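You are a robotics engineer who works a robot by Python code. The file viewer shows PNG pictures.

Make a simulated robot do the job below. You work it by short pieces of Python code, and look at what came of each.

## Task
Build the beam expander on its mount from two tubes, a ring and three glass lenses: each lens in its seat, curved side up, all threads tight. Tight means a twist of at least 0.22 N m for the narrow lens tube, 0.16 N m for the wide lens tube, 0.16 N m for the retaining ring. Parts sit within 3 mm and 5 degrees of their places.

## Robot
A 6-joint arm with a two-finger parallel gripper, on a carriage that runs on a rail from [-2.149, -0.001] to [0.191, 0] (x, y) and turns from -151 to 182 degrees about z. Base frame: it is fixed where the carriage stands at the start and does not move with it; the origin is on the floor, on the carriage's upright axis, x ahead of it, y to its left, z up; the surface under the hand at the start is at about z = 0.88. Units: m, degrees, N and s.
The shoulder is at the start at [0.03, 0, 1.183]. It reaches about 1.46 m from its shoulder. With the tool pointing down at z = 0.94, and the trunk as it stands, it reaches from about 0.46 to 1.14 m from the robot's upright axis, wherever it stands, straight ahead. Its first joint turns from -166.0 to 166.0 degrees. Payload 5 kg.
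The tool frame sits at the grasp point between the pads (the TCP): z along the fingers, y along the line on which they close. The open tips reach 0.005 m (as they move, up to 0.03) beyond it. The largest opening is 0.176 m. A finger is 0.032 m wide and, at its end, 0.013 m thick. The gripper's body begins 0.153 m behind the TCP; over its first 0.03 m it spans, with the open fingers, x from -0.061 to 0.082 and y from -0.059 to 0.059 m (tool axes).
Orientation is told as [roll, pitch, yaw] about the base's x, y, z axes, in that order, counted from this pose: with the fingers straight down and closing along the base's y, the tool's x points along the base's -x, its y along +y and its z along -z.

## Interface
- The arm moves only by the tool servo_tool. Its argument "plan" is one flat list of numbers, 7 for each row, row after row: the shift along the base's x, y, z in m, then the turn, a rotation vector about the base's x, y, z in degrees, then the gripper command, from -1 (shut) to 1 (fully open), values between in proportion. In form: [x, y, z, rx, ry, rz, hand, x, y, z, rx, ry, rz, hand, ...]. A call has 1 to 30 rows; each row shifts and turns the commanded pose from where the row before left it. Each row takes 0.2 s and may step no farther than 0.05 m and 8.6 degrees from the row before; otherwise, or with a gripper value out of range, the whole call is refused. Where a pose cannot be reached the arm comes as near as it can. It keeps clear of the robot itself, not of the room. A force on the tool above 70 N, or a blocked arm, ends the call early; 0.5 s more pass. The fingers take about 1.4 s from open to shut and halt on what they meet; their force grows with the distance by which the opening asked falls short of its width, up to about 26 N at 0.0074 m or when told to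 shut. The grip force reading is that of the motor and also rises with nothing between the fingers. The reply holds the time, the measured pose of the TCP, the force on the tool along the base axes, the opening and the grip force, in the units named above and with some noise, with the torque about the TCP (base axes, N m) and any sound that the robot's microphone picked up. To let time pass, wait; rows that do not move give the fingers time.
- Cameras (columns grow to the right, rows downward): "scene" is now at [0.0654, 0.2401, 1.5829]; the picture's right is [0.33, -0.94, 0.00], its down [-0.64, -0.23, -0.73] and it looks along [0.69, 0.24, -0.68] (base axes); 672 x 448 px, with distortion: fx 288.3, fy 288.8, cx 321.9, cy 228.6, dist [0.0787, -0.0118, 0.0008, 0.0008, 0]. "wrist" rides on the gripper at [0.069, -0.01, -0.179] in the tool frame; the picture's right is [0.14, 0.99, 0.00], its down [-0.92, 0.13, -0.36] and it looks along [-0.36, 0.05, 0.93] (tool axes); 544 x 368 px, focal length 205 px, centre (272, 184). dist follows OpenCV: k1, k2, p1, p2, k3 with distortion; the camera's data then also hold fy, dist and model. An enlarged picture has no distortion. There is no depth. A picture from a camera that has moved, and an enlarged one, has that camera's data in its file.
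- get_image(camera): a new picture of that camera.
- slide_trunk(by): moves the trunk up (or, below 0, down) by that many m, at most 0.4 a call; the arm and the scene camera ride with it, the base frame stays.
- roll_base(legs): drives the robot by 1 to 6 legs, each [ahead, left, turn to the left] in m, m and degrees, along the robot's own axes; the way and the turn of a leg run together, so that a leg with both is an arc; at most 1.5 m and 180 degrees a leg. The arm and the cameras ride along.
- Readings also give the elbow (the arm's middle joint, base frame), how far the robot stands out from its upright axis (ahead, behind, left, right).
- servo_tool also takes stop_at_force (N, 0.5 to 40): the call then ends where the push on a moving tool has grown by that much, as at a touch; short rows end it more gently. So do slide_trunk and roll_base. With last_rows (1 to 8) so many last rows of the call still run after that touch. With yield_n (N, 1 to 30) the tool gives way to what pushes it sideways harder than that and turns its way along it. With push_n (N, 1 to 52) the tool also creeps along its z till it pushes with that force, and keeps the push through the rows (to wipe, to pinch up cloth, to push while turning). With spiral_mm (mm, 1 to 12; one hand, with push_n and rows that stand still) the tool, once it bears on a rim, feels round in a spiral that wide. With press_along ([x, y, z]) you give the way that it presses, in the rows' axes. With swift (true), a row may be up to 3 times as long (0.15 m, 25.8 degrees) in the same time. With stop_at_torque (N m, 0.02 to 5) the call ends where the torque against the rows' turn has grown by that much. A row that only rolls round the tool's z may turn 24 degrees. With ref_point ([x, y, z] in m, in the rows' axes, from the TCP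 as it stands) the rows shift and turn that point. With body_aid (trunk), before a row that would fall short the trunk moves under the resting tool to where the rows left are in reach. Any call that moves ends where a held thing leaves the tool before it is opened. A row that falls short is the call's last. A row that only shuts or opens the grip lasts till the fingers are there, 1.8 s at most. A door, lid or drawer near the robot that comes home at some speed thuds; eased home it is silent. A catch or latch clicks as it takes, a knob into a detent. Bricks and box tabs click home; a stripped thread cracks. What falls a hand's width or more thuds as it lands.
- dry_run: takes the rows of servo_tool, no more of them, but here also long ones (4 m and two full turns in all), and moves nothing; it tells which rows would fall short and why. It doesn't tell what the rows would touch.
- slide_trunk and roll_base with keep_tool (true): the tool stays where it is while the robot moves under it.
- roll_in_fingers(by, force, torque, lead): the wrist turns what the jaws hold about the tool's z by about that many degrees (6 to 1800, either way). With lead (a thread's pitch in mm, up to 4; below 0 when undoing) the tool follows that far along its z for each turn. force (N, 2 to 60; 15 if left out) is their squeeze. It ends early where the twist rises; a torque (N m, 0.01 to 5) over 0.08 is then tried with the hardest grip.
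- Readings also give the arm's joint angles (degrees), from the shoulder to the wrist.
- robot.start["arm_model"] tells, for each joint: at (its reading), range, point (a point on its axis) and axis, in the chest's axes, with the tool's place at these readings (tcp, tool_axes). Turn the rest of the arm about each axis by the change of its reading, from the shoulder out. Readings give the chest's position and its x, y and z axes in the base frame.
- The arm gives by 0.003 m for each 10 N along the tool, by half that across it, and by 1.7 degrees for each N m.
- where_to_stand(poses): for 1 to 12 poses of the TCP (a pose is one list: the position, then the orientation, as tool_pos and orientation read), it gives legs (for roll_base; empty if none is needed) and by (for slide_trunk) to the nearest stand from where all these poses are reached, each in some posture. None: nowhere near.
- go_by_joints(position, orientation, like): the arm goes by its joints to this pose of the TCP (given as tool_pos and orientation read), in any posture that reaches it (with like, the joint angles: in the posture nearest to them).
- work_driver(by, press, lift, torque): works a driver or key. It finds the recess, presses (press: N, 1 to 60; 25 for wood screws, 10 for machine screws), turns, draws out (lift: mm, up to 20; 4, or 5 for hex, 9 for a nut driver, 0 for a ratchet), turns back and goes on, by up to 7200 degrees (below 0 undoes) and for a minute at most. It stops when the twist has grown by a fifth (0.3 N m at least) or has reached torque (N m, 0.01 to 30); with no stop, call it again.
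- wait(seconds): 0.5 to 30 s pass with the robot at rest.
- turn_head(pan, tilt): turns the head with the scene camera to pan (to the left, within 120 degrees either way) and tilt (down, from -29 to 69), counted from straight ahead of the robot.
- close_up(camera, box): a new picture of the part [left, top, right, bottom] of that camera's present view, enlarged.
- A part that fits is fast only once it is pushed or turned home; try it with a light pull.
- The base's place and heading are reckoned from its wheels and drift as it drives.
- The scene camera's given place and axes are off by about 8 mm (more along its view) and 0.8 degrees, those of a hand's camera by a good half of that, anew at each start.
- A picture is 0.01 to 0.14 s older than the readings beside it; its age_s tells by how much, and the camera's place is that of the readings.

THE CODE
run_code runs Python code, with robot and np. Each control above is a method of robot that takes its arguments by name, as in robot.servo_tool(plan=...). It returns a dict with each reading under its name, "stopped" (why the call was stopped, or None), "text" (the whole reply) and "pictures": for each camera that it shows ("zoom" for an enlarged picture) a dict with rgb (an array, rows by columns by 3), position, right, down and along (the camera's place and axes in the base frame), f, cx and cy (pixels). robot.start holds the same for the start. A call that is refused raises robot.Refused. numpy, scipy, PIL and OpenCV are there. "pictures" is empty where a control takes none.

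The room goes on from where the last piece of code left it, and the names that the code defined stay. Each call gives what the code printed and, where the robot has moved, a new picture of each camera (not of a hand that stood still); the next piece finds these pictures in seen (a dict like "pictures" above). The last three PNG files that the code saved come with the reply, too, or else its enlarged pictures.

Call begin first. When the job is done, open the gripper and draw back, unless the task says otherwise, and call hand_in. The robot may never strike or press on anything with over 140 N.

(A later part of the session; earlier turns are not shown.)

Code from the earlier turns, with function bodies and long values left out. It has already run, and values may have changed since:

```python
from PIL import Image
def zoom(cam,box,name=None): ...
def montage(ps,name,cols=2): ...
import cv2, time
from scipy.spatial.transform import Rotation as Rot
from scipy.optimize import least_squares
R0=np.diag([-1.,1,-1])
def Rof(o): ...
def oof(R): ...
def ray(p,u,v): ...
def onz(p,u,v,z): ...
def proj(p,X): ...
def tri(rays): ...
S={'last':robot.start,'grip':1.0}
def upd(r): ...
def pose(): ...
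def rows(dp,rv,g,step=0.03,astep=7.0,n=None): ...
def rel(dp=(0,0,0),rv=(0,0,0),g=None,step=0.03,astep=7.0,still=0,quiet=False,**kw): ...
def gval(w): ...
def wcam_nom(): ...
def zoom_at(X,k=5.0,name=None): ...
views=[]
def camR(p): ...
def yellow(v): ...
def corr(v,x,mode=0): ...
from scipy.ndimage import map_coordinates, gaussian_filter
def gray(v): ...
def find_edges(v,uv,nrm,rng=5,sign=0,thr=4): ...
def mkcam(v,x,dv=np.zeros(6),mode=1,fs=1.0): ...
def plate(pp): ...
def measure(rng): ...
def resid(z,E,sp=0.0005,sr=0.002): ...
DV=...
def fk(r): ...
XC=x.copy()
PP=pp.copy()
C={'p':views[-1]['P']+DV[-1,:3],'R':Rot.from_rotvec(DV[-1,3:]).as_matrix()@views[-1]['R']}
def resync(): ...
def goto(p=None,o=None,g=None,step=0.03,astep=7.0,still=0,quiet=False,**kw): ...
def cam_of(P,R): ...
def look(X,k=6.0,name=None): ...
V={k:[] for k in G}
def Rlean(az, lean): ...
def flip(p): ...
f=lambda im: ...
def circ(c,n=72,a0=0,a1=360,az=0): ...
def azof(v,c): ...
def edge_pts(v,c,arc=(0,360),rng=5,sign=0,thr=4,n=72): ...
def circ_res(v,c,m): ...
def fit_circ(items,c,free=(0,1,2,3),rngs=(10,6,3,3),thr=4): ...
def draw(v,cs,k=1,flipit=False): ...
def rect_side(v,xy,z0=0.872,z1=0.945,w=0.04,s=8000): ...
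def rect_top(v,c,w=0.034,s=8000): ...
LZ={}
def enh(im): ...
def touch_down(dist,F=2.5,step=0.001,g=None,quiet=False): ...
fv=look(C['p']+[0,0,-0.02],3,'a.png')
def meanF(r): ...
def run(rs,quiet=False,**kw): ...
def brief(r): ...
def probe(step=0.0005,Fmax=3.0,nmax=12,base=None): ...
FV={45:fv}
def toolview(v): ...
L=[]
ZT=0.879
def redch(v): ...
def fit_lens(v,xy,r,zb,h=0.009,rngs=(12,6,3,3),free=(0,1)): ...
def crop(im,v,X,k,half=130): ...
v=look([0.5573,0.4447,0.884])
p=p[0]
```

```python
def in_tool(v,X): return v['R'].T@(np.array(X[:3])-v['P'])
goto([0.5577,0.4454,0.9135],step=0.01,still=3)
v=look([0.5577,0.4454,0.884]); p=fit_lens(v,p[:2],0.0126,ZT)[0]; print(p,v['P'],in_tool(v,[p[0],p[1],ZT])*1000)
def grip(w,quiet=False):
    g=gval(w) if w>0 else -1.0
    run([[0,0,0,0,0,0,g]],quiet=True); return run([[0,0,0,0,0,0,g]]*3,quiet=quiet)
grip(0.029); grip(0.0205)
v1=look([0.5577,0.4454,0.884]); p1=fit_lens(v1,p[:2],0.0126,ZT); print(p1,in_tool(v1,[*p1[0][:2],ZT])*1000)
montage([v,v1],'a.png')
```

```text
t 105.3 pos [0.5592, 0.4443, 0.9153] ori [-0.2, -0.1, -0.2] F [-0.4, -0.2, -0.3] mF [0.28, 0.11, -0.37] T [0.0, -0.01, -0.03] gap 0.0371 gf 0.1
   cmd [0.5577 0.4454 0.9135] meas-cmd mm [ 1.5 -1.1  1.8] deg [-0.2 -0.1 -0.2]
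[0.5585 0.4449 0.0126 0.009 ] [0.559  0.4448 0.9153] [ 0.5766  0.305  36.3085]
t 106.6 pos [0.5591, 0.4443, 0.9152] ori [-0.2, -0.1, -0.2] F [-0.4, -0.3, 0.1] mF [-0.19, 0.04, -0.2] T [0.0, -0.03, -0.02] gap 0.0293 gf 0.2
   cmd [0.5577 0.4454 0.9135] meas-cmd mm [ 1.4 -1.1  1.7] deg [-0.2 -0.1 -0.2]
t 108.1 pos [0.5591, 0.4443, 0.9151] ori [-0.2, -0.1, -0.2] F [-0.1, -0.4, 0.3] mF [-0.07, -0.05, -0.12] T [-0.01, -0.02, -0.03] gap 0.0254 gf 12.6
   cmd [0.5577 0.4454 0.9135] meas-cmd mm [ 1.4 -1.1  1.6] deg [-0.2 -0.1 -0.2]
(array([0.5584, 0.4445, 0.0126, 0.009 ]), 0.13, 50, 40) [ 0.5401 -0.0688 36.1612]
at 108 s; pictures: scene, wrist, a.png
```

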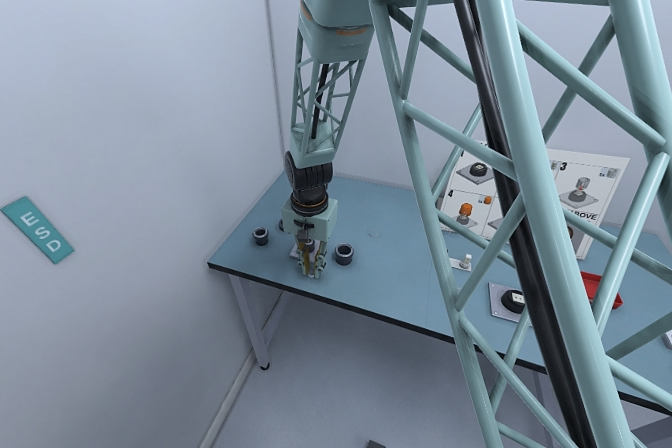

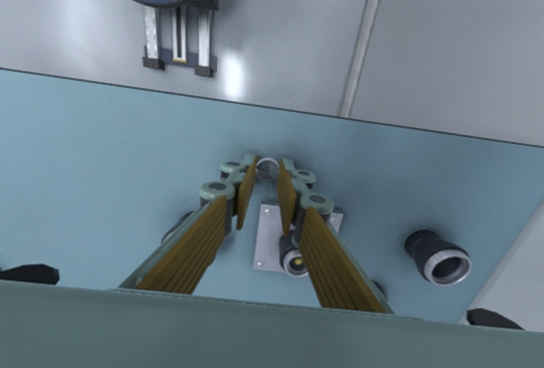

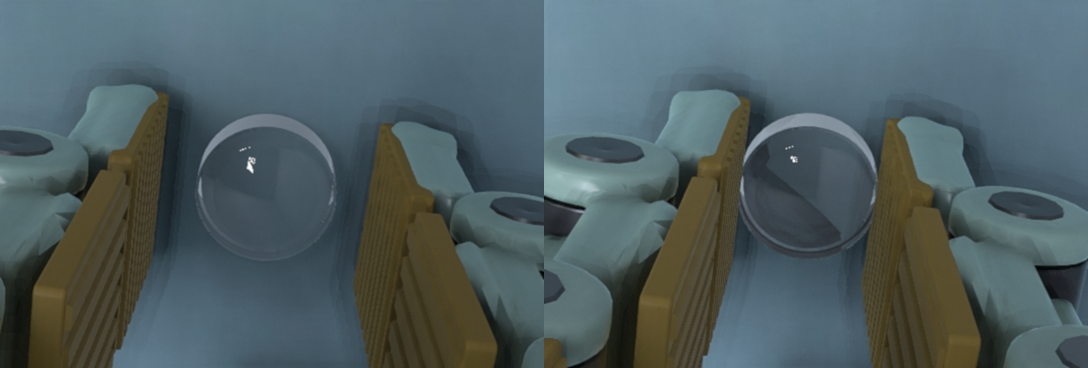

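```python
grip(0.031,True)
rel([-0.0004,0,-0.0016],still=3)
v=look([0.5577,0.4454,0.884]); p=fit_lens(v,p[:2],0.0126,ZT)[0]; print(p,v['P'],in_tool(v,[p[0],p[1],ZT])*1000)
```

```text
t 110.5 pos [0.5581, 0.4438, 0.914] ori [-0.2, -0.1, -0.2] F [-0.1, -0.5, 0.5] mF [0.22, 0.03, -0.09] T [-0.03, -0.03, 0.0] gap 0.0308 gf 0.1
   cmd [0.5573 0.4454 0.9119] meas-cmd mm [ 0.8 -1.6  2.1] deg [-0.2 -0.1 -0.2]
[0.5584 0.4448 0.0126 0.009 ] [0.5585 0.4448 0.9142] [ 0.0771  0.0929 35.1605]
at 111 s; pictures: scene, wrist, 171_zoom.png
```

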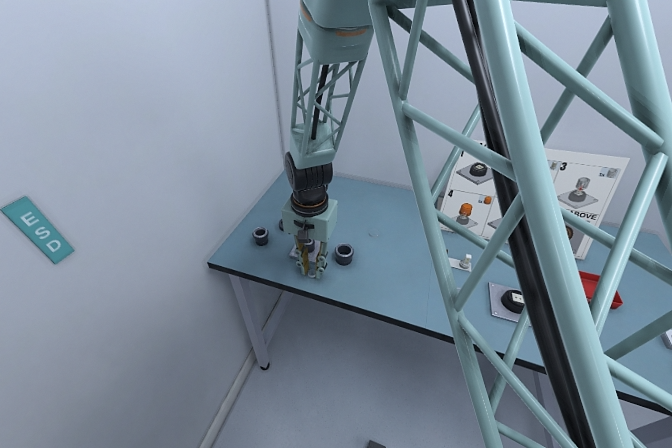

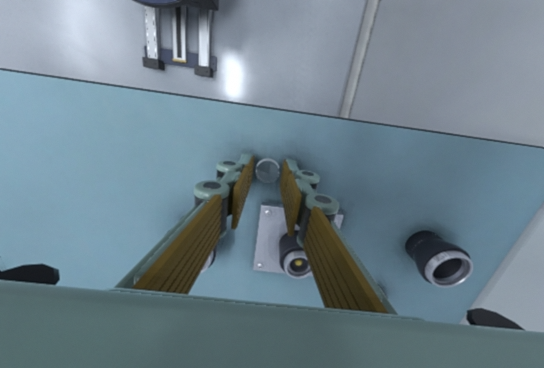

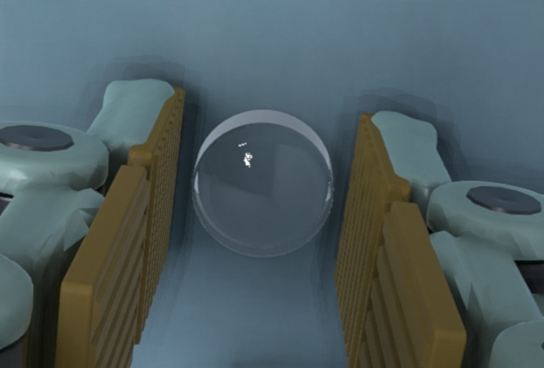

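```python
grip(0.0200)
rel([0,0,0.01],step=0.005,quiet=True); goto([0.5573,0.4454,0.99],step=0.02,still=2)
def held_lens(r,zb,h=0.009,free=(0,1)):
    P,R=pose(); v=look(P+R@np.array([0,0,zb-0.004]))
    # fit in a frame in which the tool points straight down at the origin
    q=cam_of(np.zeros(3),R0); q.update(rgb=v['rgb'],f=v['f'],cx=v['cx'],cy=v['cy'])
    p=fit_lens(q,(0,0),r,-zb,h,free=free); return p,q
p,q=held_lens(0.0126,0.035); print(p[0]*1000,p[1:])
im1=draw(q,[(p[0][0],p[0][1],-0.035,0.0126),(p[0][0],p[0][1],-0.026,0.0126)])
goto([0.6455,0.4899,0.99],step=0.02,quiet=True)
goto([0.6455,0.4899,0.970],step=0.01,still=3)
v=look([0.6455,0.4899,0.925],6); v2=look([0.6455,0.4899,0.90],2.5)
montage([im1,v,v2],'a.png')
```

```text
t 112.0 pos [0.5582, 0.4439, 0.9138] ori [-0.2, -0.1, -0.2] F [0.4, 0.1, -0.5] mF [0.16, 0.18, -0.03] T [0.01, 0.03, 0.02] gap 0.0251 gf 12.0
   cmd [0.5573 0.4454 0.9119] meas-cmd mm [ 0.9 -1.5  1.9] deg [-0.2 -0.1 -0.2]
t 114.2 pos [0.5575, 0.4441, 0.9908] ori [-0.2, -0.1, -0.2] F [0.3, 0.0, 0.9] mF [0.12, -0.01, 0.81] T [-0.01, -0.01, 0.04] gap 0.0251 gf 12.3
   cmd [0.5573 0.4454 0.99  ] meas-cmd mm [ 0.2 -1.3  0.8] deg [-0.2 -0.1 -0.2]
[-0.1049 -0.0414 12.6     9.    ] (0.22, 50, 19)
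t 116.7 pos [0.6459, 0.4899, 0.971] ori [-0.2, 0.0, -0.1] F [0.4, 0.1, -0.3] mF [0.29, -0.04, -0.35] T [-0.03, 0.03, 0.01] gap 0.0251 gf 12.2
   cmd [0.6455 0.4899 0.97  ] meas-cmd mm [0.4 0.  1. ] deg [-0.2  0.  -0.1]
at 117 s; pictures: scene, wrist, a.png
```

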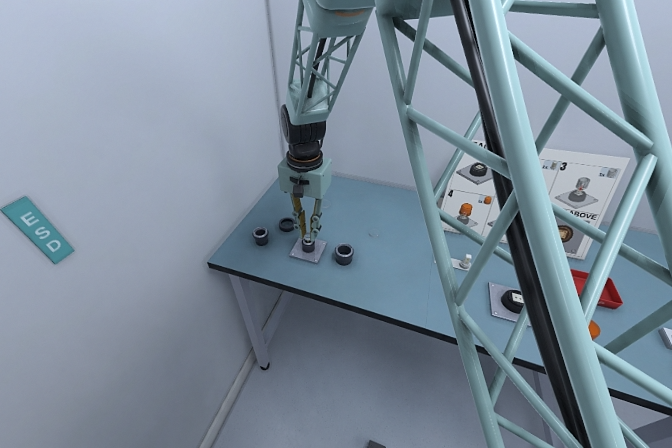

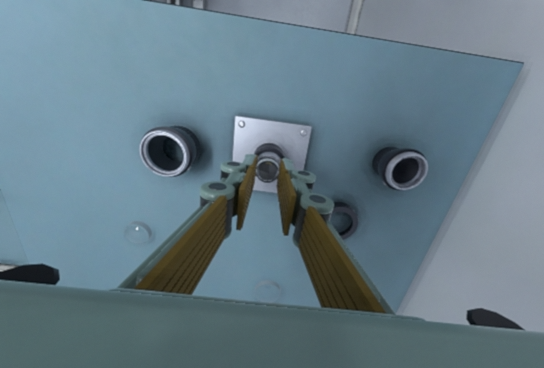

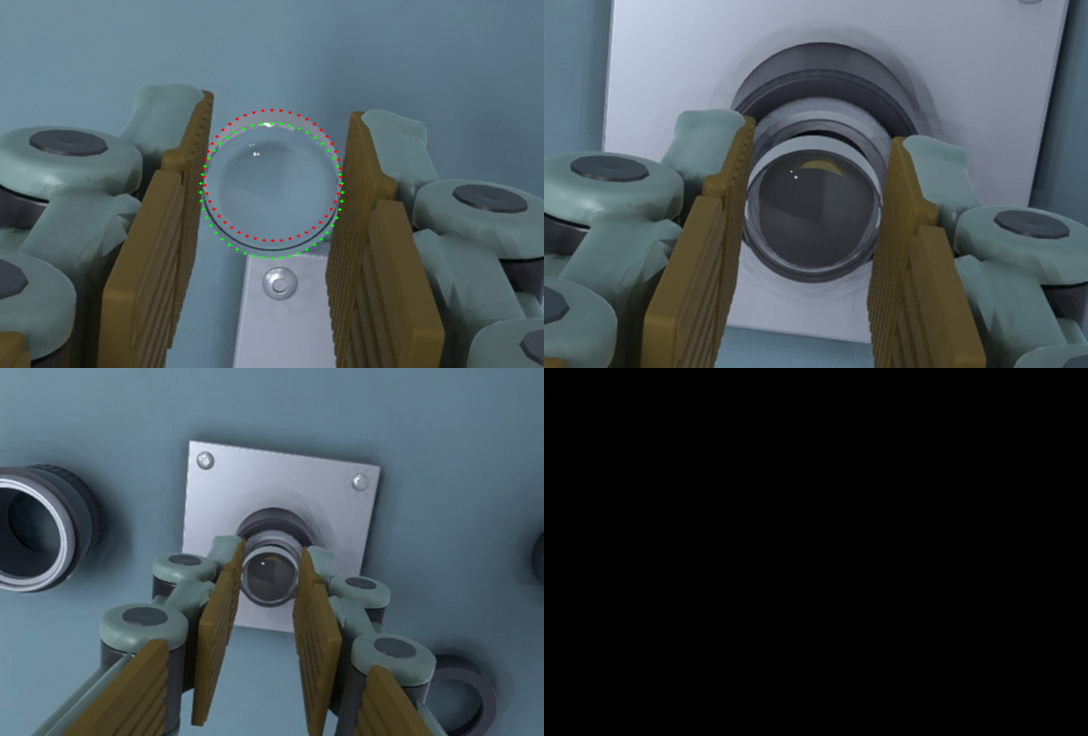

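```python
CV=[mkcam(v_,XC,dv) for v_,dv in zip(views,DV)]
seat=fit_circ([(c_,(-90,90),1) for c_ in CV]+[(c_,(90,270),1) for c_ in (CV[12],CV[14])],(0.6455,0.4899,0.922,0.0102),rngs=(4,3,2,2)); print('bore edge',seat[0]*1000,seat[1:])
outer=fit_circ([(c_,(90,270),-1) for c_ in CV],(0.6455,0.4899,0.926,0.0158),rngs=(4,3,2,2)); print('outer',outer[0]*1000,outer[1:])
body=fit_circ([(c_,(-70,70),1) for c_ in CV[:11]],(0.6455,0.4899,0.8875,0.021),rngs=(4,3,2,2)); print('body foot',body[0]*1000,body[1:])
def plate_fix(v,rngs=(8,4,3)):
    d=np.zeros(6)
    def cam(d):
        q=cam_of(v['P']+d[:3],Rot.from_rotvec(d[3:]).as_matrix()@v['R']); q.update(rgb=v['rgb'],g=gray(v),f=v['f'],cx=v['cx'],cy=v['cy']); return q
    im=v['rgb'].astype(float)
    for rng in rngs:
        c=cam(d); q=proj(c,plate(PP)); e=[]
        for k in range(4):
            a,b=q[k],q[(k+1)%4]; t=np.linspace(0.04,0.96,40)[:,None]; uv=a+(b-a)*t
            n=np.array([(b-a)[1],-(b-a)[0]]);n/=np.linalg.norm(n)
            if n@(uv.mean(0)-q.mean(0))<0:n=-n
            m,ok=find_edges(c,uv,np.tile(n,(40,1)),rng,-1,8)
            pi=np.clip((m-n*4).astype(int),0,[543,367]); col=im[pi[:,1],pi[:,0]]
            ok&=(col[:,2]>col[:,1])&(col[:,0]>0.9*col[:,1])&(col.mean(1)>80)
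            po=np.clip((m+n*4).astype(int),0,[543,367]); col=im[po[:,1],po[:,0]]
            ok&=(col[:,2]>col[:,0]+8)
            e.append(m[ok])
        def f(d):
            q=proj(cam(d),plate(PP)); out=[]
            for k in range(4):
                a,b=q[k],q[(k+1)%4];n=np.array([(b-a)[1],-(b-a)[0]]);n/=np.linalg.norm(n); out.append((e[k]-a)@n/0.7)
            return np.concatenate(out+[d[:3]/0.001,d[3:]/0.0008])
        s=least_squares(f,d,x_scale=1e-3,loss='soft_l1'); d=s.x
    return v['P']+d[:3],Rot.from_rotvec(d[3:]).as_matrix()@v['R'],[len(a) for a in e],np.median(np.abs(s.fun))
Pf,Rf,n,e=plate_fix(v2); print(v2['P'],Pf,oof(Rf),n,e,'lens bottom',Pf+Rf@np.array([0.0001,0,0.035]))
```

```text
bore edge [645.4685 489.8656 922.44    10.3311] (0.09, 1296)
outer [645.484  489.8457 925.2363  15.842 ] (0.16, 1148)
body foot [645.4861 489.8844 888.9499  21.0246] (0.09, 773)
[0.6455 0.4905 0.9709] [0.6455 0.4891 0.9711] [-0.1972  0.016  -0.1414] [40, 26, 15, 26] 0.1679100960181667 lens bottom [0.6454 0.489  0.9361]
at 117 s; pictures: none, as the robot has not moved
```

```python
AX=np.array([0.64548,0.48986])
def where(zb,off=(0,0),show=None):
    v2=look([AX[0],AX[1],0.895],2.8); Pf,Rf,n,e=plate_fix(v2)
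    B=Pf+Rf@np.array([off[0],off[1],zb])
    print('TCP read',v2['P'],'plate',Pf,'ori',oof(Rf).round(2),n,round(e,2),'| part bottom err mm',((B[:2]-AX)*1000).round(2),'z %.4f'%B[2])
    return B,Pf,Rf,v2
b=fit_circ([(v,(-60,60),1)],(AX[0],AX[1],0.88895,0.021025),free=(0,1),rngs=(8,4,3)); print('foot',(b[0][:2]-AX)*1000,b[1:],v['P'])
rel([0.0001,0.0008,-0.006],step=0.003,still=3)
B,Pf,Rf,v2=where(0.035,(0.0001,0))
v=look([0.6455,0.4899,0.925],6)
b=fit_circ([(v,(-60,60),1)],(AX[0],AX[1],0.88895,0.021025),free=(0,1),rngs=(8,4,3)); print('foot',(b[0][:2]-AX)*1000,b[1:],v['P'])
Image.fromarray(cv2.resize(v['rgb'],None,fx=2,fy=2,interpolation=cv2.INTER_CUBIC)).save('a.png')
```

```text
foot [-0.1429  1.3583] (0.07, 70) [0.6455 0.4905 0.9709]
t 118.0 pos [0.6455, 0.4892, 0.9663] ori [-0.2, 0.0, -0.1] F [0.4, -1.0, -0.1] mF [-0.41, -0.01, -0.13] T [0.01, 0.0, 0.04] gap 0.0251 gf 11.8
   cmd [0.6456 0.4907 0.964 ] meas-cmd mm [-0.1 -1.5  2.3] deg [-0.2  0.  -0.1]
TCP read [0.6458 0.4901 0.9656] plate [0.6454 0.4901 0.9658] ori [-0.22 -0.01 -0.16] [40, 25, 15, 25] 0.19 | part bottom err mm [-0.19  0.07] z 0.9308
foot [ 0.3176 -0.0525] (0.07, 70) [0.6458 0.4901 0.9656]
at 118 s; pictures: scene, wrist, a.png
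```

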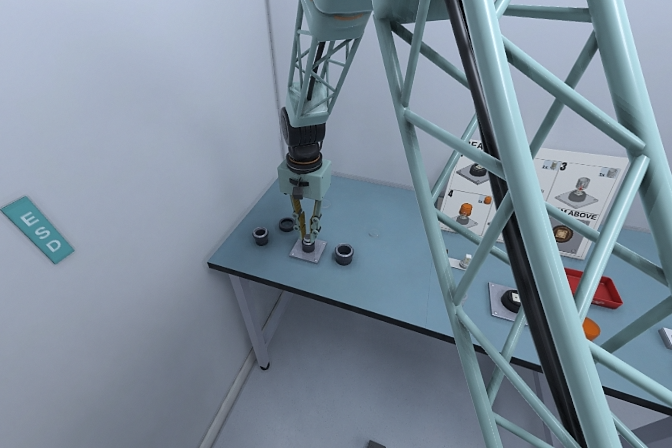

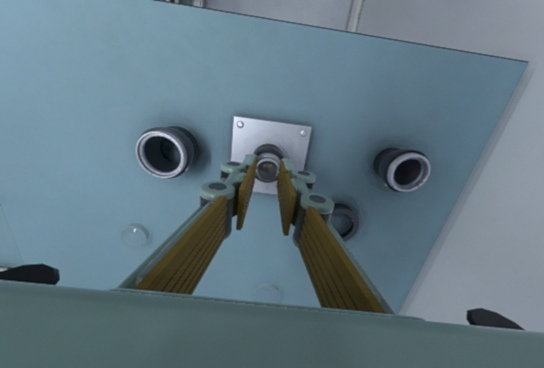

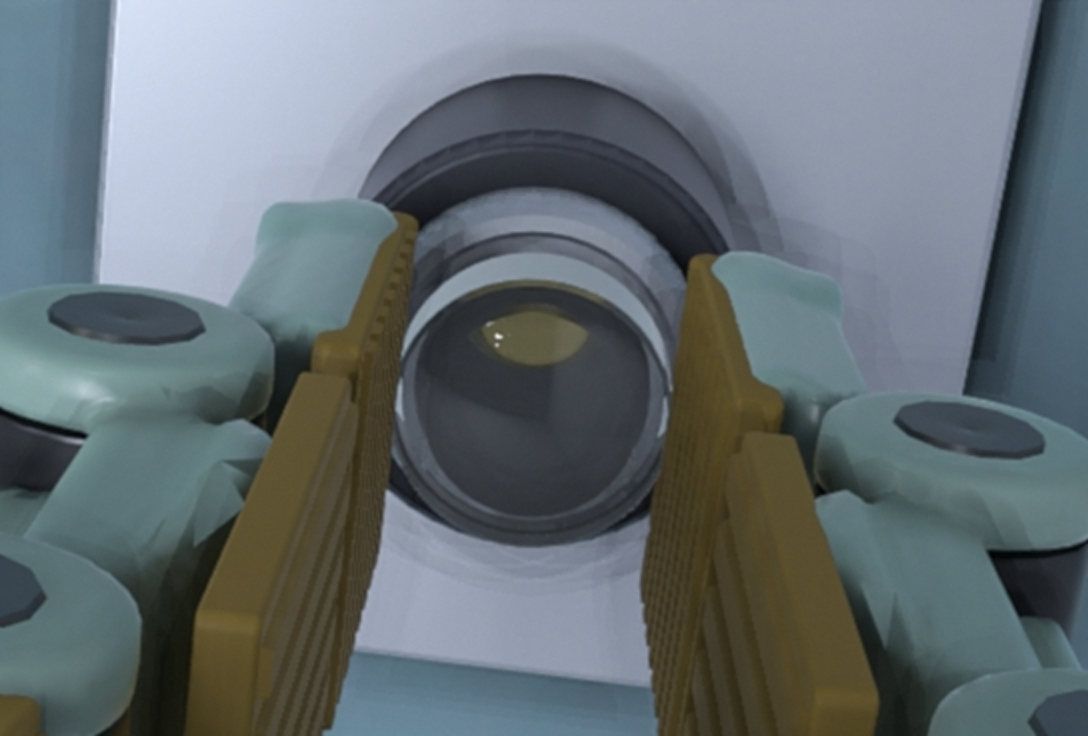

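```python
r=touch_down(0.011,2.5,0.0008)
r=upd(robot.wait(seconds=0.6)); brief(r)
B,Pf,Rf,v2=where(0.035,(0.0001,0))
v=look([0.6455,0.4899,0.925],6)
Image.fromarray(cv2.resize(v['rgb'],None,fx=2,fy=2,interpolation=cv2.INTER_CUBIC)).save('a.png')
```

```text
t 121.0 pos [0.6473, 0.491, 0.9563] ori [-0.2, 0.0, -0.1] F [-0.5, 0.4, -1.2] mF None T [0.0, 0.01, -0.02] gap 0.0251 gf 11.7
   | stopped in row 12: the force on the tool changed by as much as was asked; the commanded pose now lies on the row's line, as far along as the tool got
   cmd [0.6456 0.4907 0.9563] meas-cmd mm [1.7 0.3 0. ] deg [-0.2  0.  -0.1]
t 121.6 pos [0.6473, 0.491, 0.9563] ori [-0.2, 0.0, -0.2] F [0.3, -0.5, 0.0] mF [0.06, -0.16, 0.38] T [0.03, 0.01, 0.0] gap 0.0251 gf 12.3
TCP read [0.6467 0.491  0.9563] plate [0.6459 0.4905 0.9574] ori [-0.21  0.02 -0.17] [40, 24, 16, 24] 0.21 | part bottom err mm [0.28 0.46] z 0.9224
at 122 s; pictures: scene, wrist, a.png
```

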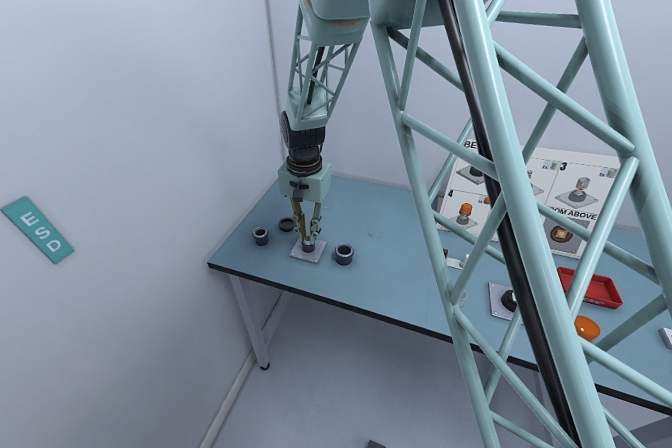

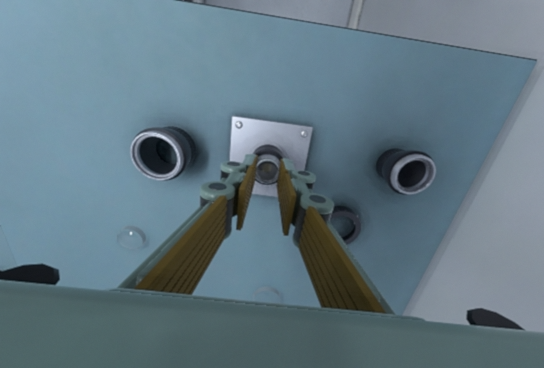

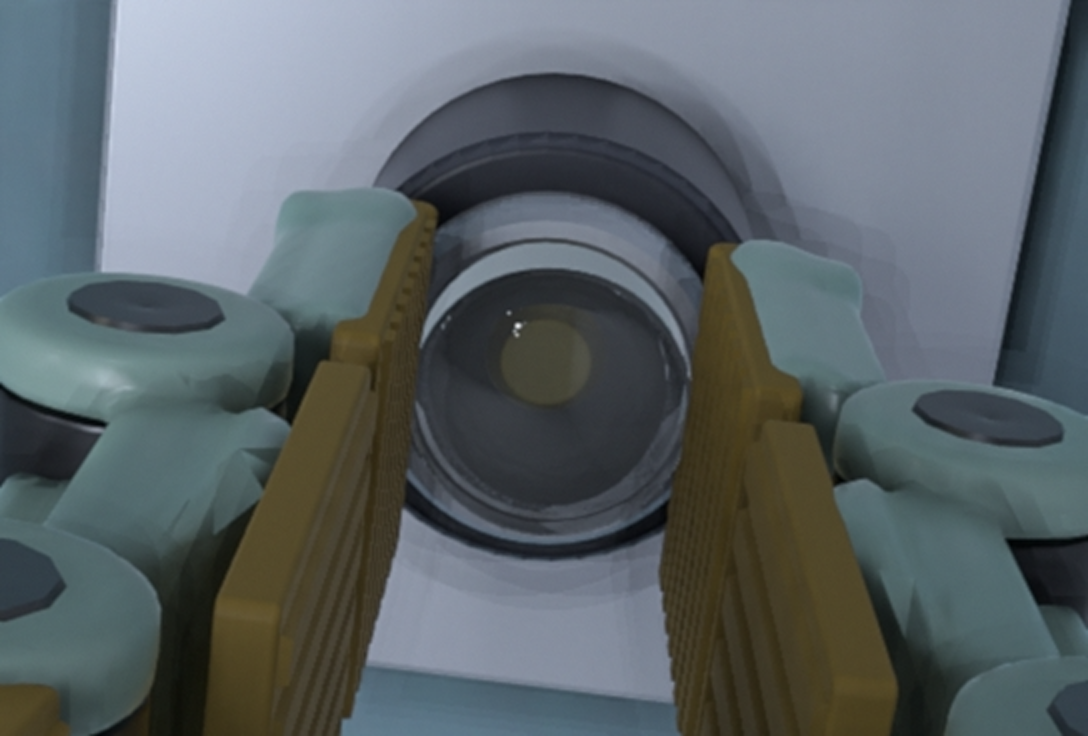

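```python
grip(0.036)
rel([0,0,0.012],step=0.004,quiet=True); goto([0.62,0.4899,1.0],g=gval(0.07),still=3)
v=look([0.6455,0.4899,0.925],6)
zs=zoom('scene',[262,212,374,287])
montage([cv2.resize(v['rgb'],None,fx=1.22,fy=1.22,interpolation=cv2.INTER_CUBIC),zs],'a.png')
```

```text
t 123.1 pos [0.6473, 0.491, 0.9563] ori [-0.2, 0.0, -0.2] F [0.3, -0.3, -0.3] mF [0.18, -0.11, 0.15] T [-0.02, 0.0, 0.04] gap 0.036 gf 0.1
   cmd [0.6456 0.4907 0.9563] meas-cmd mm [1.7 0.3 0. ] deg [-0.2  0.  -0.2]
t 125.2 pos [0.6197, 0.4907, 0.9994] ori [-0.2, -0.1, -0.2] F [0.2, -1.1, 0.5] mF [-0.01, 0.02, 0.37] T [-0.03, -0.02, 0.01] gap 0.0701 gf 0.0
   cmd [0.62   0.4899 1.    ] meas-cmd mm [-0.3  0.8 -0.6] deg [-0.2 -0.1 -0.2]
at 125 s; pictures: scene, wrist, a.png
```

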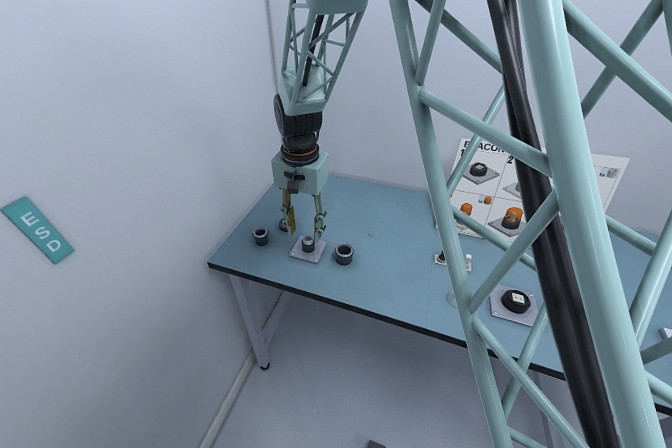

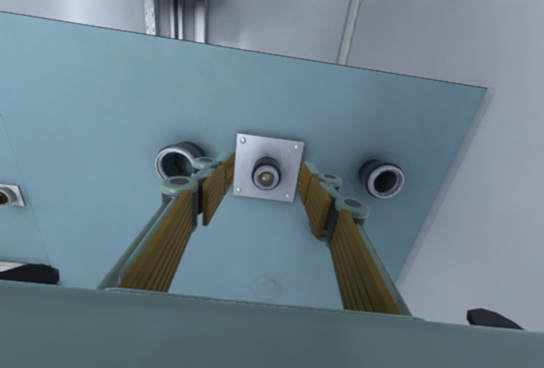

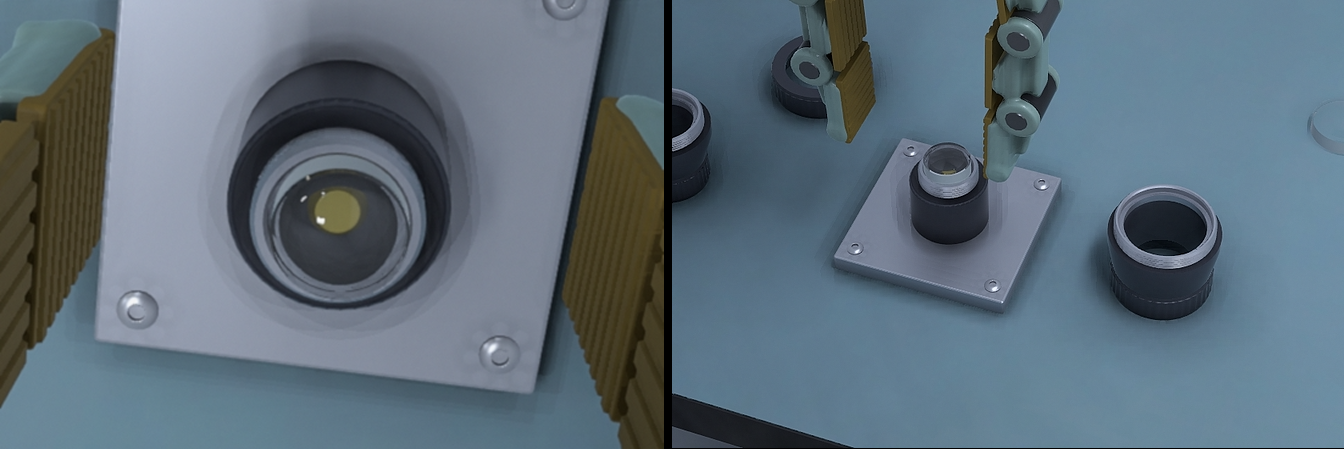

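```python
N0=np.array([0.6296,0.6521])
goto([N0[0]+0.069,N0[1]+0.005,1.0],[0,0,0],g=gval(0.075),still=3,quiet=True); va=look([*N0,0.92])
goto([N0[0],N0[1],1.0],quiet=True)
goto([N0[0],N0[1],0.972],still=3); vb=look([*N0,0.915],5.5)
cb=fit_circ([(va,(0,360),1),(V['narrow'][0],(0,360),1),(vb,(-50,50),1)],(*N0,0.9235,0.0168),rngs=(8,5,3,2)); print('bore',cb[0]*1000,cb[1:])
co=fit_circ([(va,(0,360),-1),(V['narrow'][0],(0,360),-1),(vb,(120,240),-1)],(*N0,0.9265,0.0223),rngs=(8,5,3,2)); print('outer',co[0]*1000,co[1:])
montage([draw(va,[cb[0],co[0]]),draw(vb,[cb[0],co[0]])],'a.png')
```

```text
t 129.4 pos [0.6298, 0.6518, 0.9722] ori [-0.2, 0.0, -0.2] F [0.6, 0.4, 1.1] mF [0.13, 0.0, -0.62] T [-0.01, 0.03, -0.03] gap 0.0747 gf 0.0
   cmd [0.6296 0.6521 0.972 ] meas-cmd mm [ 0.2 -0.3  0.2] deg [-0.2  0.  -0.2]
bore [629.7447 652.0398 924.883   16.7201] (0.2, 166)
outer [629.7451 652.0779 927.4769  22.3646] (0.13, 185)
at 129 s; pictures: scene, wrist, a.png
```

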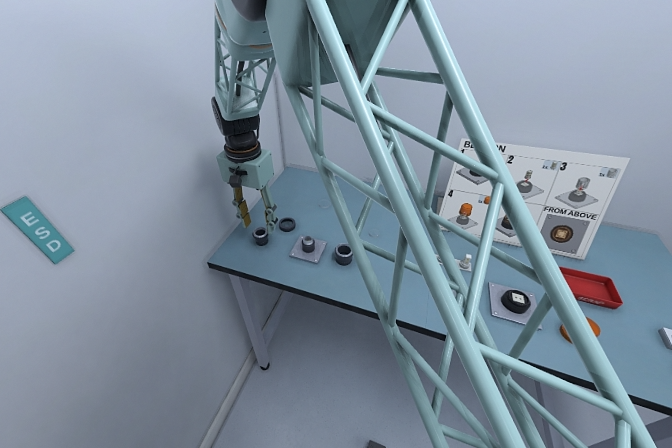

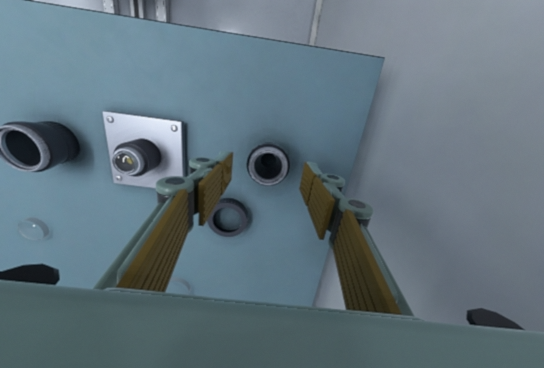

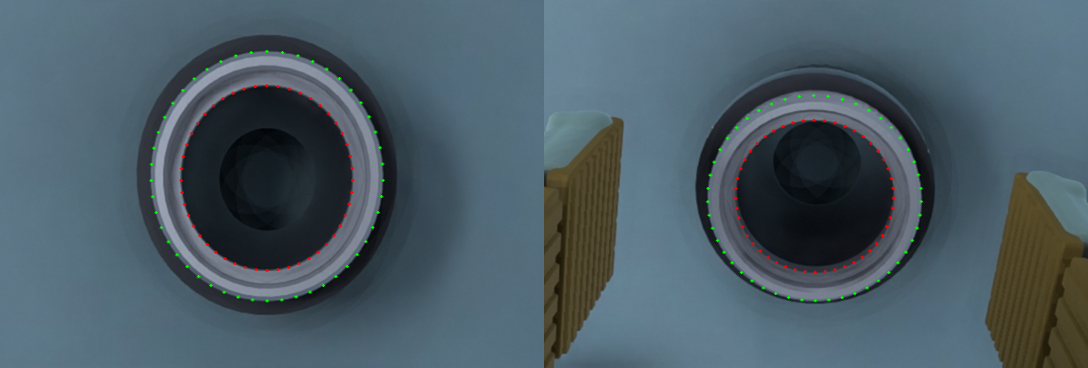

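```python
grip(0.064,True)
goto([0.62975,0.65205,0.9345],step=0.01,still=3)
def fit_top(v,xy,zo,ro,rngs=(10,5,3,2)):
    return fit_circ([(v,(100,260),-1)],(xy[0],xy[1],zo,ro),free=(0,1),rngs=rngs)
v=look([*N0,0.915],5)
c1=fit_top(v,N0,0.9270,0.02236); c2=fit_circ([(v,(-60,60),1)],(*N0,0.9243,0.01672),free=(0,1),rngs=(8,4,3,2))
print(v['P'],c1,c2,in_tool(v,c1[0])*1000,in_tool(v,c2[0])*1000)
Image.fromarray(draw(v,[c1[0],c2[0]],2)).save('a.png')
```

```text
t 132.1 pos [0.6307, 0.6525, 0.9347] ori [-0.2, 0.0, -0.2] F [-0.3, -1.0, -0.3] mF [0.19, 0.52, -0.16] T [0.02, 0.01, -0.01] gap 0.064 gf 0.1
   cmd [0.6298 0.6521 0.9345] meas-cmd mm [0.9 0.4 0.2] deg [-0.2  0.  -0.2]
[0.63   0.6524 0.9348] (array([0.6293, 0.6516, 0.927 , 0.0224]), 0.17, 70) (array([0.6295, 0.6517, 0.9243, 0.0167]), 0.1, 72) [ 0.7672 -0.6942  7.82  ] [ 0.536  -0.6754 10.52  ]
at 132 s; pictures: scene, wrist, a.png
```

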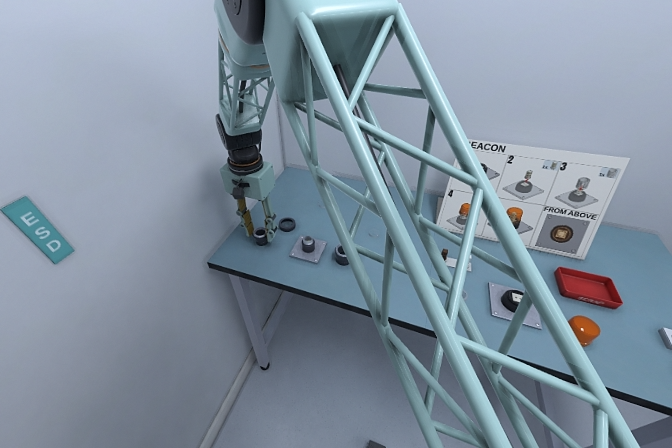

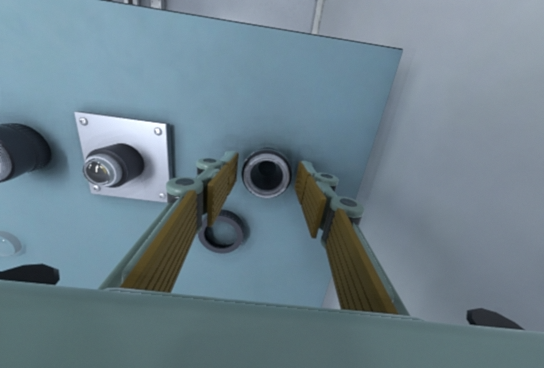

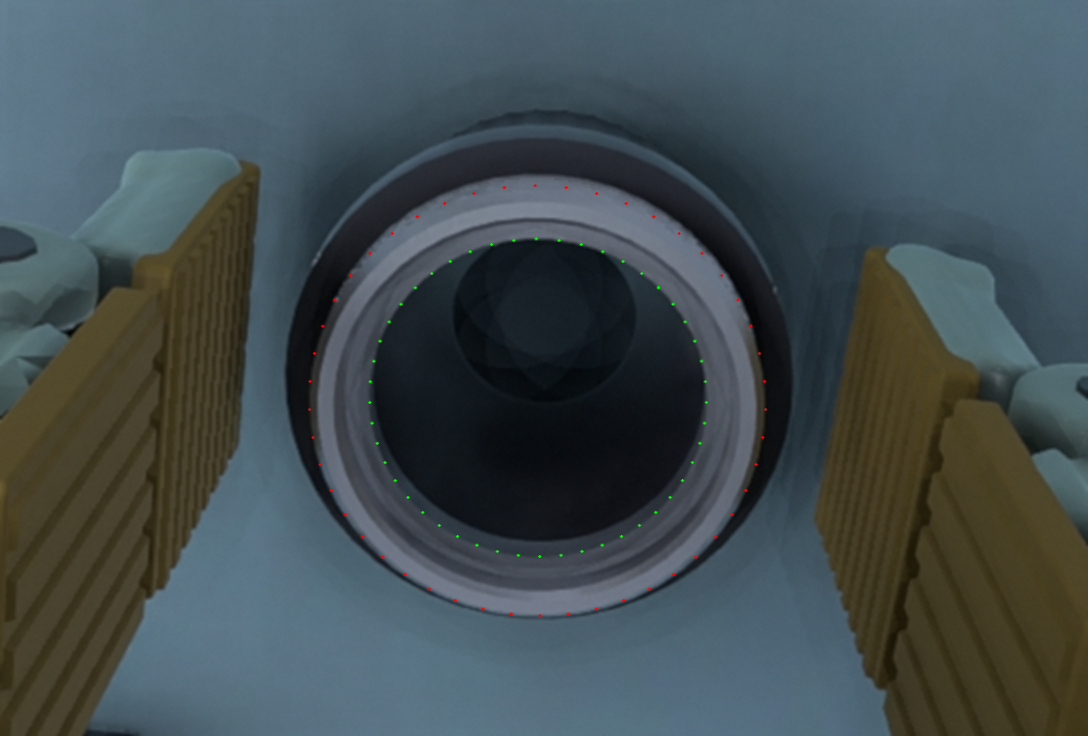

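```python
rel([-0.0006,-0.0007,0],[0.2,0,0.15],still=3); C['R']=R0.copy()
v=look([*N0,0.915],5); c2=fit_circ([(v,(-60,60),1)],(*N0,0.9243,0.01672),free=(0,1),rngs=(8,4,3,2)); print(v['P'],in_tool(v,c2[0])*1000)
grip(0.055,True); grip(0.047); grip(0)
v=look([*N0,0.915],5); c2=fit_circ([(v,(-60,60),1)],(*N0,0.9243,0.01672),free=(0,1),rngs=(8,4,3,2)); print(v['P'],in_tool(v,c2[0])*1000)
zg=v['P'][2]
rel([0,0,0.01],step=0.005,quiet=True); goto([0.62975,0.65205,1.02],step=0.02,still=3)
P,R=pose(); v1=look(P+R@np.array([0,0,0.02]),5)
print(v['cx'],v['cy'],v1['cx'],v1['cy'])
montage([v,v1],'a.png')
```

```text
t 133.0 pos [0.6285, 0.6515, 0.9358] ori [-0.2, 0.0, -0.2] F [0.3, -0.9, 0.4] mF [-0.2, -0.07, -0.1] T [0.02, 0.05, 0.01] gap 0.064 gf 0.2
   cmd [0.6292 0.6514 0.9345] meas-cmd mm [-0.7  0.1  1.3] deg [-0.4   0.   -0.35]
[0.628  0.6515 0.9358] [-0.6313 -0.3326 11.4629]
t 135.8 pos [0.63, 0.6509, 0.9351] ori [0.2, 0.1, -0.3] F [0.0, -0.6, -0.4] mF [0.44, -0.36, 0.45] T [-0.02, 0.01, 0.02] gap 0.0504 gf 10.0
   cmd [0.6292 0.6514 0.9345] meas-cmd mm [ 0.8 -0.5  0.6] deg [ 0.2  0.1 -0.3]
t 137.1 pos [0.63, 0.6509, 0.9351] ori [0.1, 0.1, -0.3] F [-0.9, 0.9, -0.2] mF [0.11, 0.15, -0.12] T [-0.03, -0.02, 0.0] gap 0.0504 gf 25.1
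   cmd [0.6292 0.6514 0.9345] meas-cmd mm [ 0.8 -0.5  0.6] deg [ 0.1  0.1 -0.3]
[0.6291 0.6515 0.9355] [-0.2786 -0.2292 11.1521]
t 139.3 pos [0.6283, 0.6512, 1.0209] ori [0.1, 0.1, -0.3] F [0.0, 0.5, -1.8] mF [-0.08, -0.03, -0.52] T [0.03, 0.01, -0.03] gap 0.0504 gf 25.1
   cmd [0.6298 0.6521 1.02  ] meas-cmd mm [-1.5 -0.9  0.9] deg [ 0.1  0.1 -0.3]
289.0 235.0 295.0 234.0
at 139 s; pictures: scene, wrist, a.png
```

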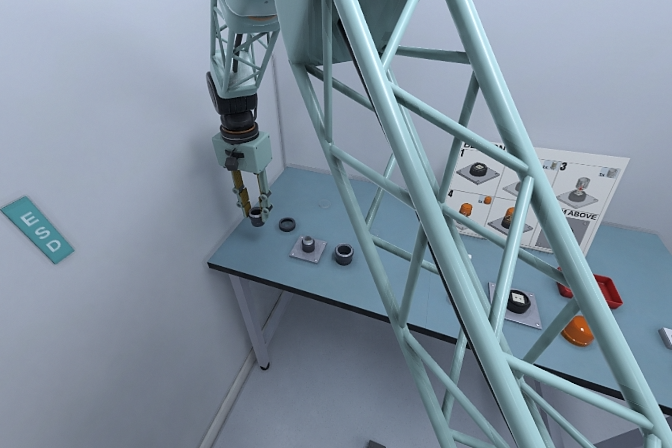

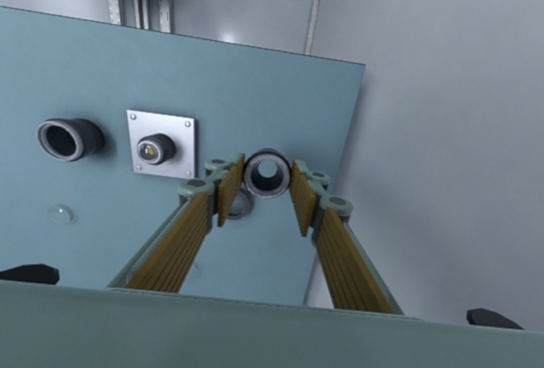

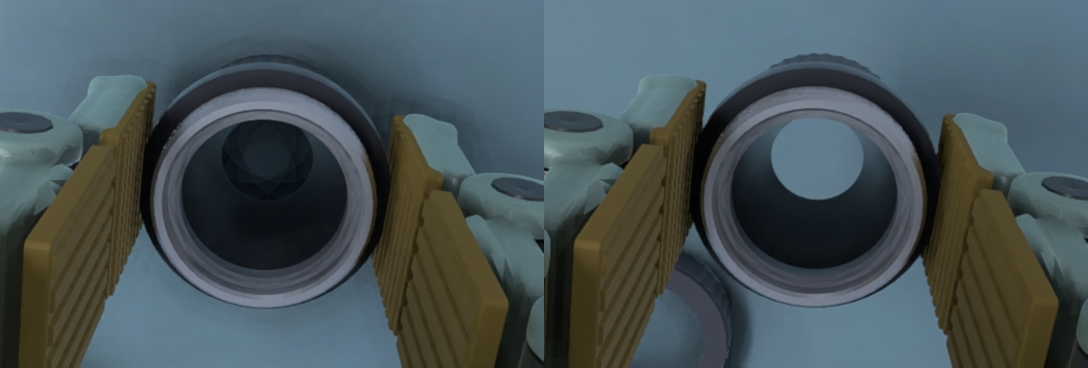

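```python
goto([AX[0],AX[1],1.02],step=0.02,quiet=True)
goto([AX[0],AX[1],1.02],[0,0,90],quiet=True); goto([AX[0],AX[1],1.02],[0,0,178],still=2,quiet=True)
goto([AX[0],AX[1],0.998],step=0.005,still=3)
print(S['last']['joint angles'])
def held_tube(zbore,rbore,k=5):
    P,R=pose(); v=look(P+R@np.array([0,0,0.02]),k)
    q=cam_of(np.zeros(3),R0); q.update(rgb=v['rgb'],f=v['f'],cx=v['cx'],cy=v['cy'])
    c=fit_circ([(q,(-60,60),1)],(0,0,-zbore,rbore),free=(0,1),rngs=(8,4,3,2))
    print('held bore centre, tool mm',(R0@c[0][:3]*1000).round(2),c[1:]); return R0@c[0][:3],q
h,q=held_tube(0.01115,0.01672)
B,Pf,Rf,v2=where(0.0565,h[:2])
montage([q,v2],'a.png')
```

```text
t 149.4 pos [0.6445, 0.4908, 0.9983] ori [0.1, 0.0, 177.8] F [-0.4, 0.3, -0.7] mF [-0.15, -0.09, -1.07] T [-0.01, -0.01, -0.01] gap 0.0504 gf 24.7
   cmd [0.6455 0.4899 0.998 ] meas-cmd mm [-1.   0.9  0.3] deg [-0.1  0.  -0.2]
[-38.6, 39.1, 0.0, 100.1, -0.1, 40.8, -139.1]
held bore centre, tool mm [-0.25 -0.29 11.15] (0.07, 41)
TCP read [0.6443 0.4906 0.9984] plate [0.6452 0.4891 0.9992] ori [  0.09   0.01 178.13] [0, 22, 40, 24] 0.48 | part bottom err mm [-0.54 -0.51] z 0.9427
at 149 s; pictures: scene, wrist, a.png
```

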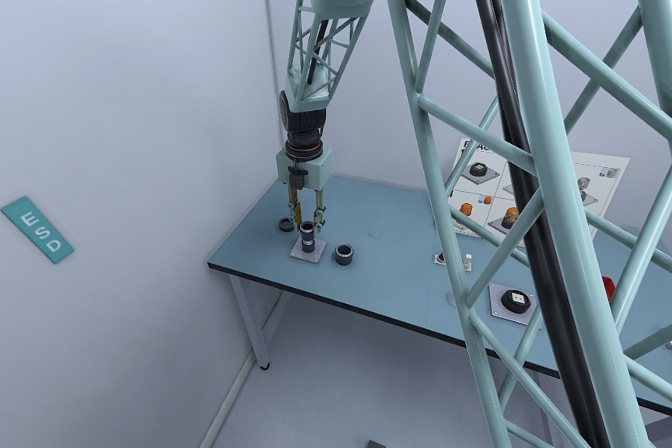

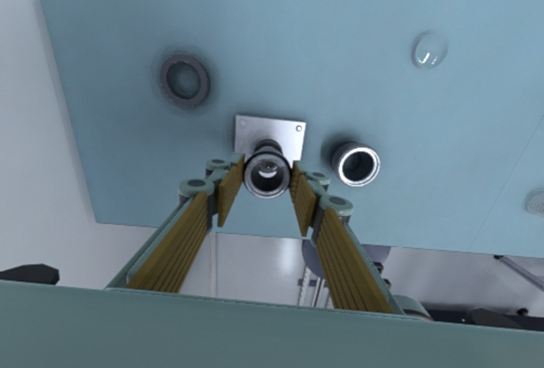

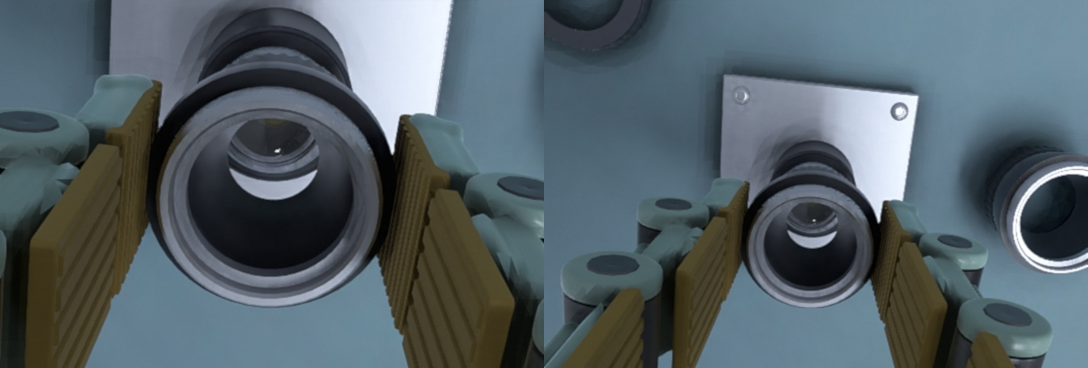

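```python
def foot(zb,off=(0,0)):
    v=look([AX[0],AX[1],0.90],6)
    b=fit_circ([(v,(-50,50),1)],(AX[0],AX[1],0.88895,0.021025),free=(0,1),rngs=(10,5,3))
    Pt=v['P']-np.r_[b[0][:2]-AX,0]; B=Pt+v['R']@np.array([off[0],off[1],zb])
    print('   by foot: part bottom err mm',((B[:2]-AX)*1000).round(2),b[1:]); return B,v
foot(0.0565,h[:2])
rel([0.0005,0.0004,-0.010],step=0.003,still=3)
B,Pf,Rf,v2=where(0.0565,h[:2]); B2,v=foot(0.0565,h[:2])
```

```text
by foot: part bottom err mm [-0.91 -0.32] (0.08, 69)
t 150.9 pos [0.6433, 0.4901, 0.9884] ori [0.1, 0.0, 177.8] F [0.1, 0.5, -1.2] mF [0.28, 0.04, -0.89] T [-0.04, 0.0, 0.0] gap 0.0504 gf 24.8
   cmd [0.646  0.4903 0.988 ] meas-cmd mm [-2.7 -0.2  0.4] deg [-0.1  0.  -0.2]
TCP read [0.6445 0.49   0.9887] plate [0.6456 0.4894 0.9889] ori [  0.12   0.02 178.12] [4, 21, 36, 6] 0.47 | part bottom err mm [-0.07 -0.27] z 0.9324
   by foot: part bottom err mm [-0.37 -0.11] (0.08, 65)
at 151 s; pictures: scene, wrist, 230_zoom.png, 232_zoom.png, 233_zoom.png
```

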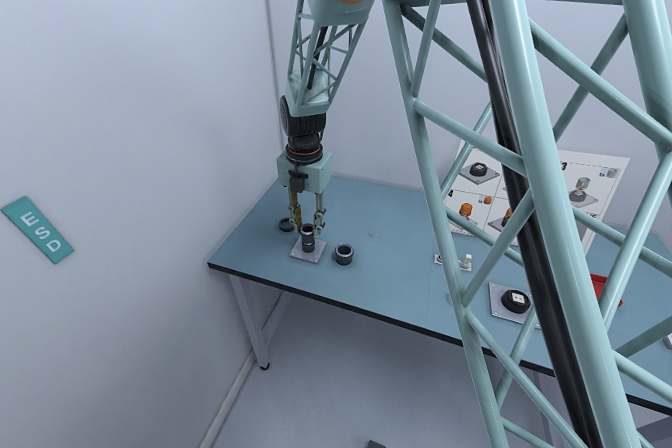

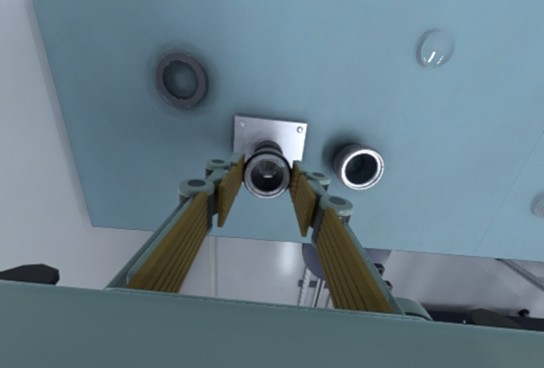

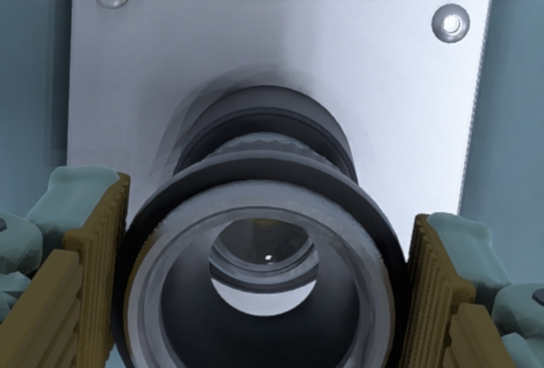

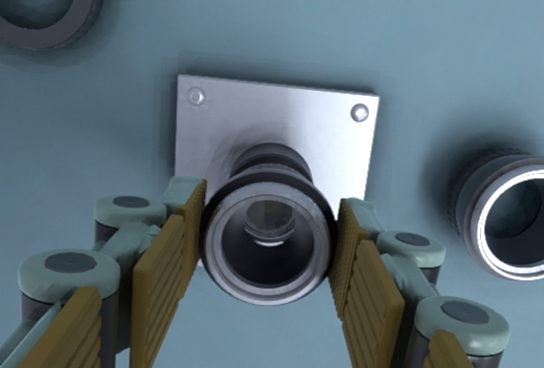

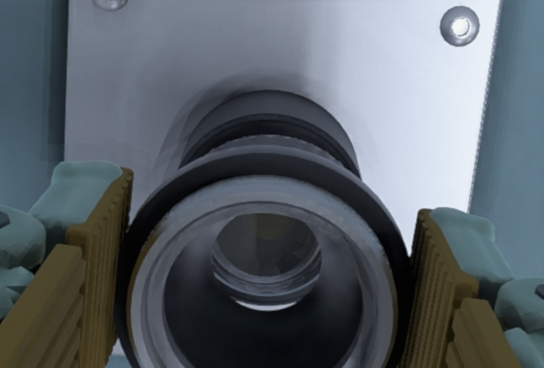

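```python
r=touch_down(0.014,3,0.0008)
r=upd(robot.wait(seconds=0.6)); brief(r)
B,Pf,Rf,v2=where(0.0565,h[:2]); B2,v=foot(0.0565,h[:2]); h2,q=held_tube(0.01115,0.01672)
zs=zoom('scene',[252,200,364,275])
montage([v,zs],'a.png')
```

```text
t 154.0 pos [0.6458, 0.4905, 0.9788] ori [0.0, 0.2, 177.7] F [0.4, -1.5, 0.0] mF None T [0.01, 0.03, -0.01] gap 0.0504 gf 24.9
   | stopped in row 13: the force on the tool changed by as much as was asked; the commanded pose now lies on the row's line, as far along as the tool got
   cmd [0.646  0.4903 0.9788] meas-cmd mm [-0.2  0.2  0. ] deg [-0.01 -0.2  -0.3 ]
t 154.6 pos [0.6458, 0.4905, 0.9788] ori [0.0, 0.2, 177.7] F [3.7, -1.9, -2.5] mF [2.96, -1.48, -1.8] T [0.02, -0.02, 0.03] gap 0.0504 gf 24.9
TCP read [0.6457 0.4903 0.9792] plate [0.6464 0.4894 0.9802] ori [  0.     0.22 178.15] [11, 20, 40, 21] 0.51 | part bottom err mm [ 0.89 -0.13] z 0.9237
   by foot: part bottom err mm [0.5  0.07] (0.1, 66)
held bore centre, tool mm [ 0.28 -0.15 11.15] (0.12, 72)
at 155 s; pictures: scene, wrist, a.png
```

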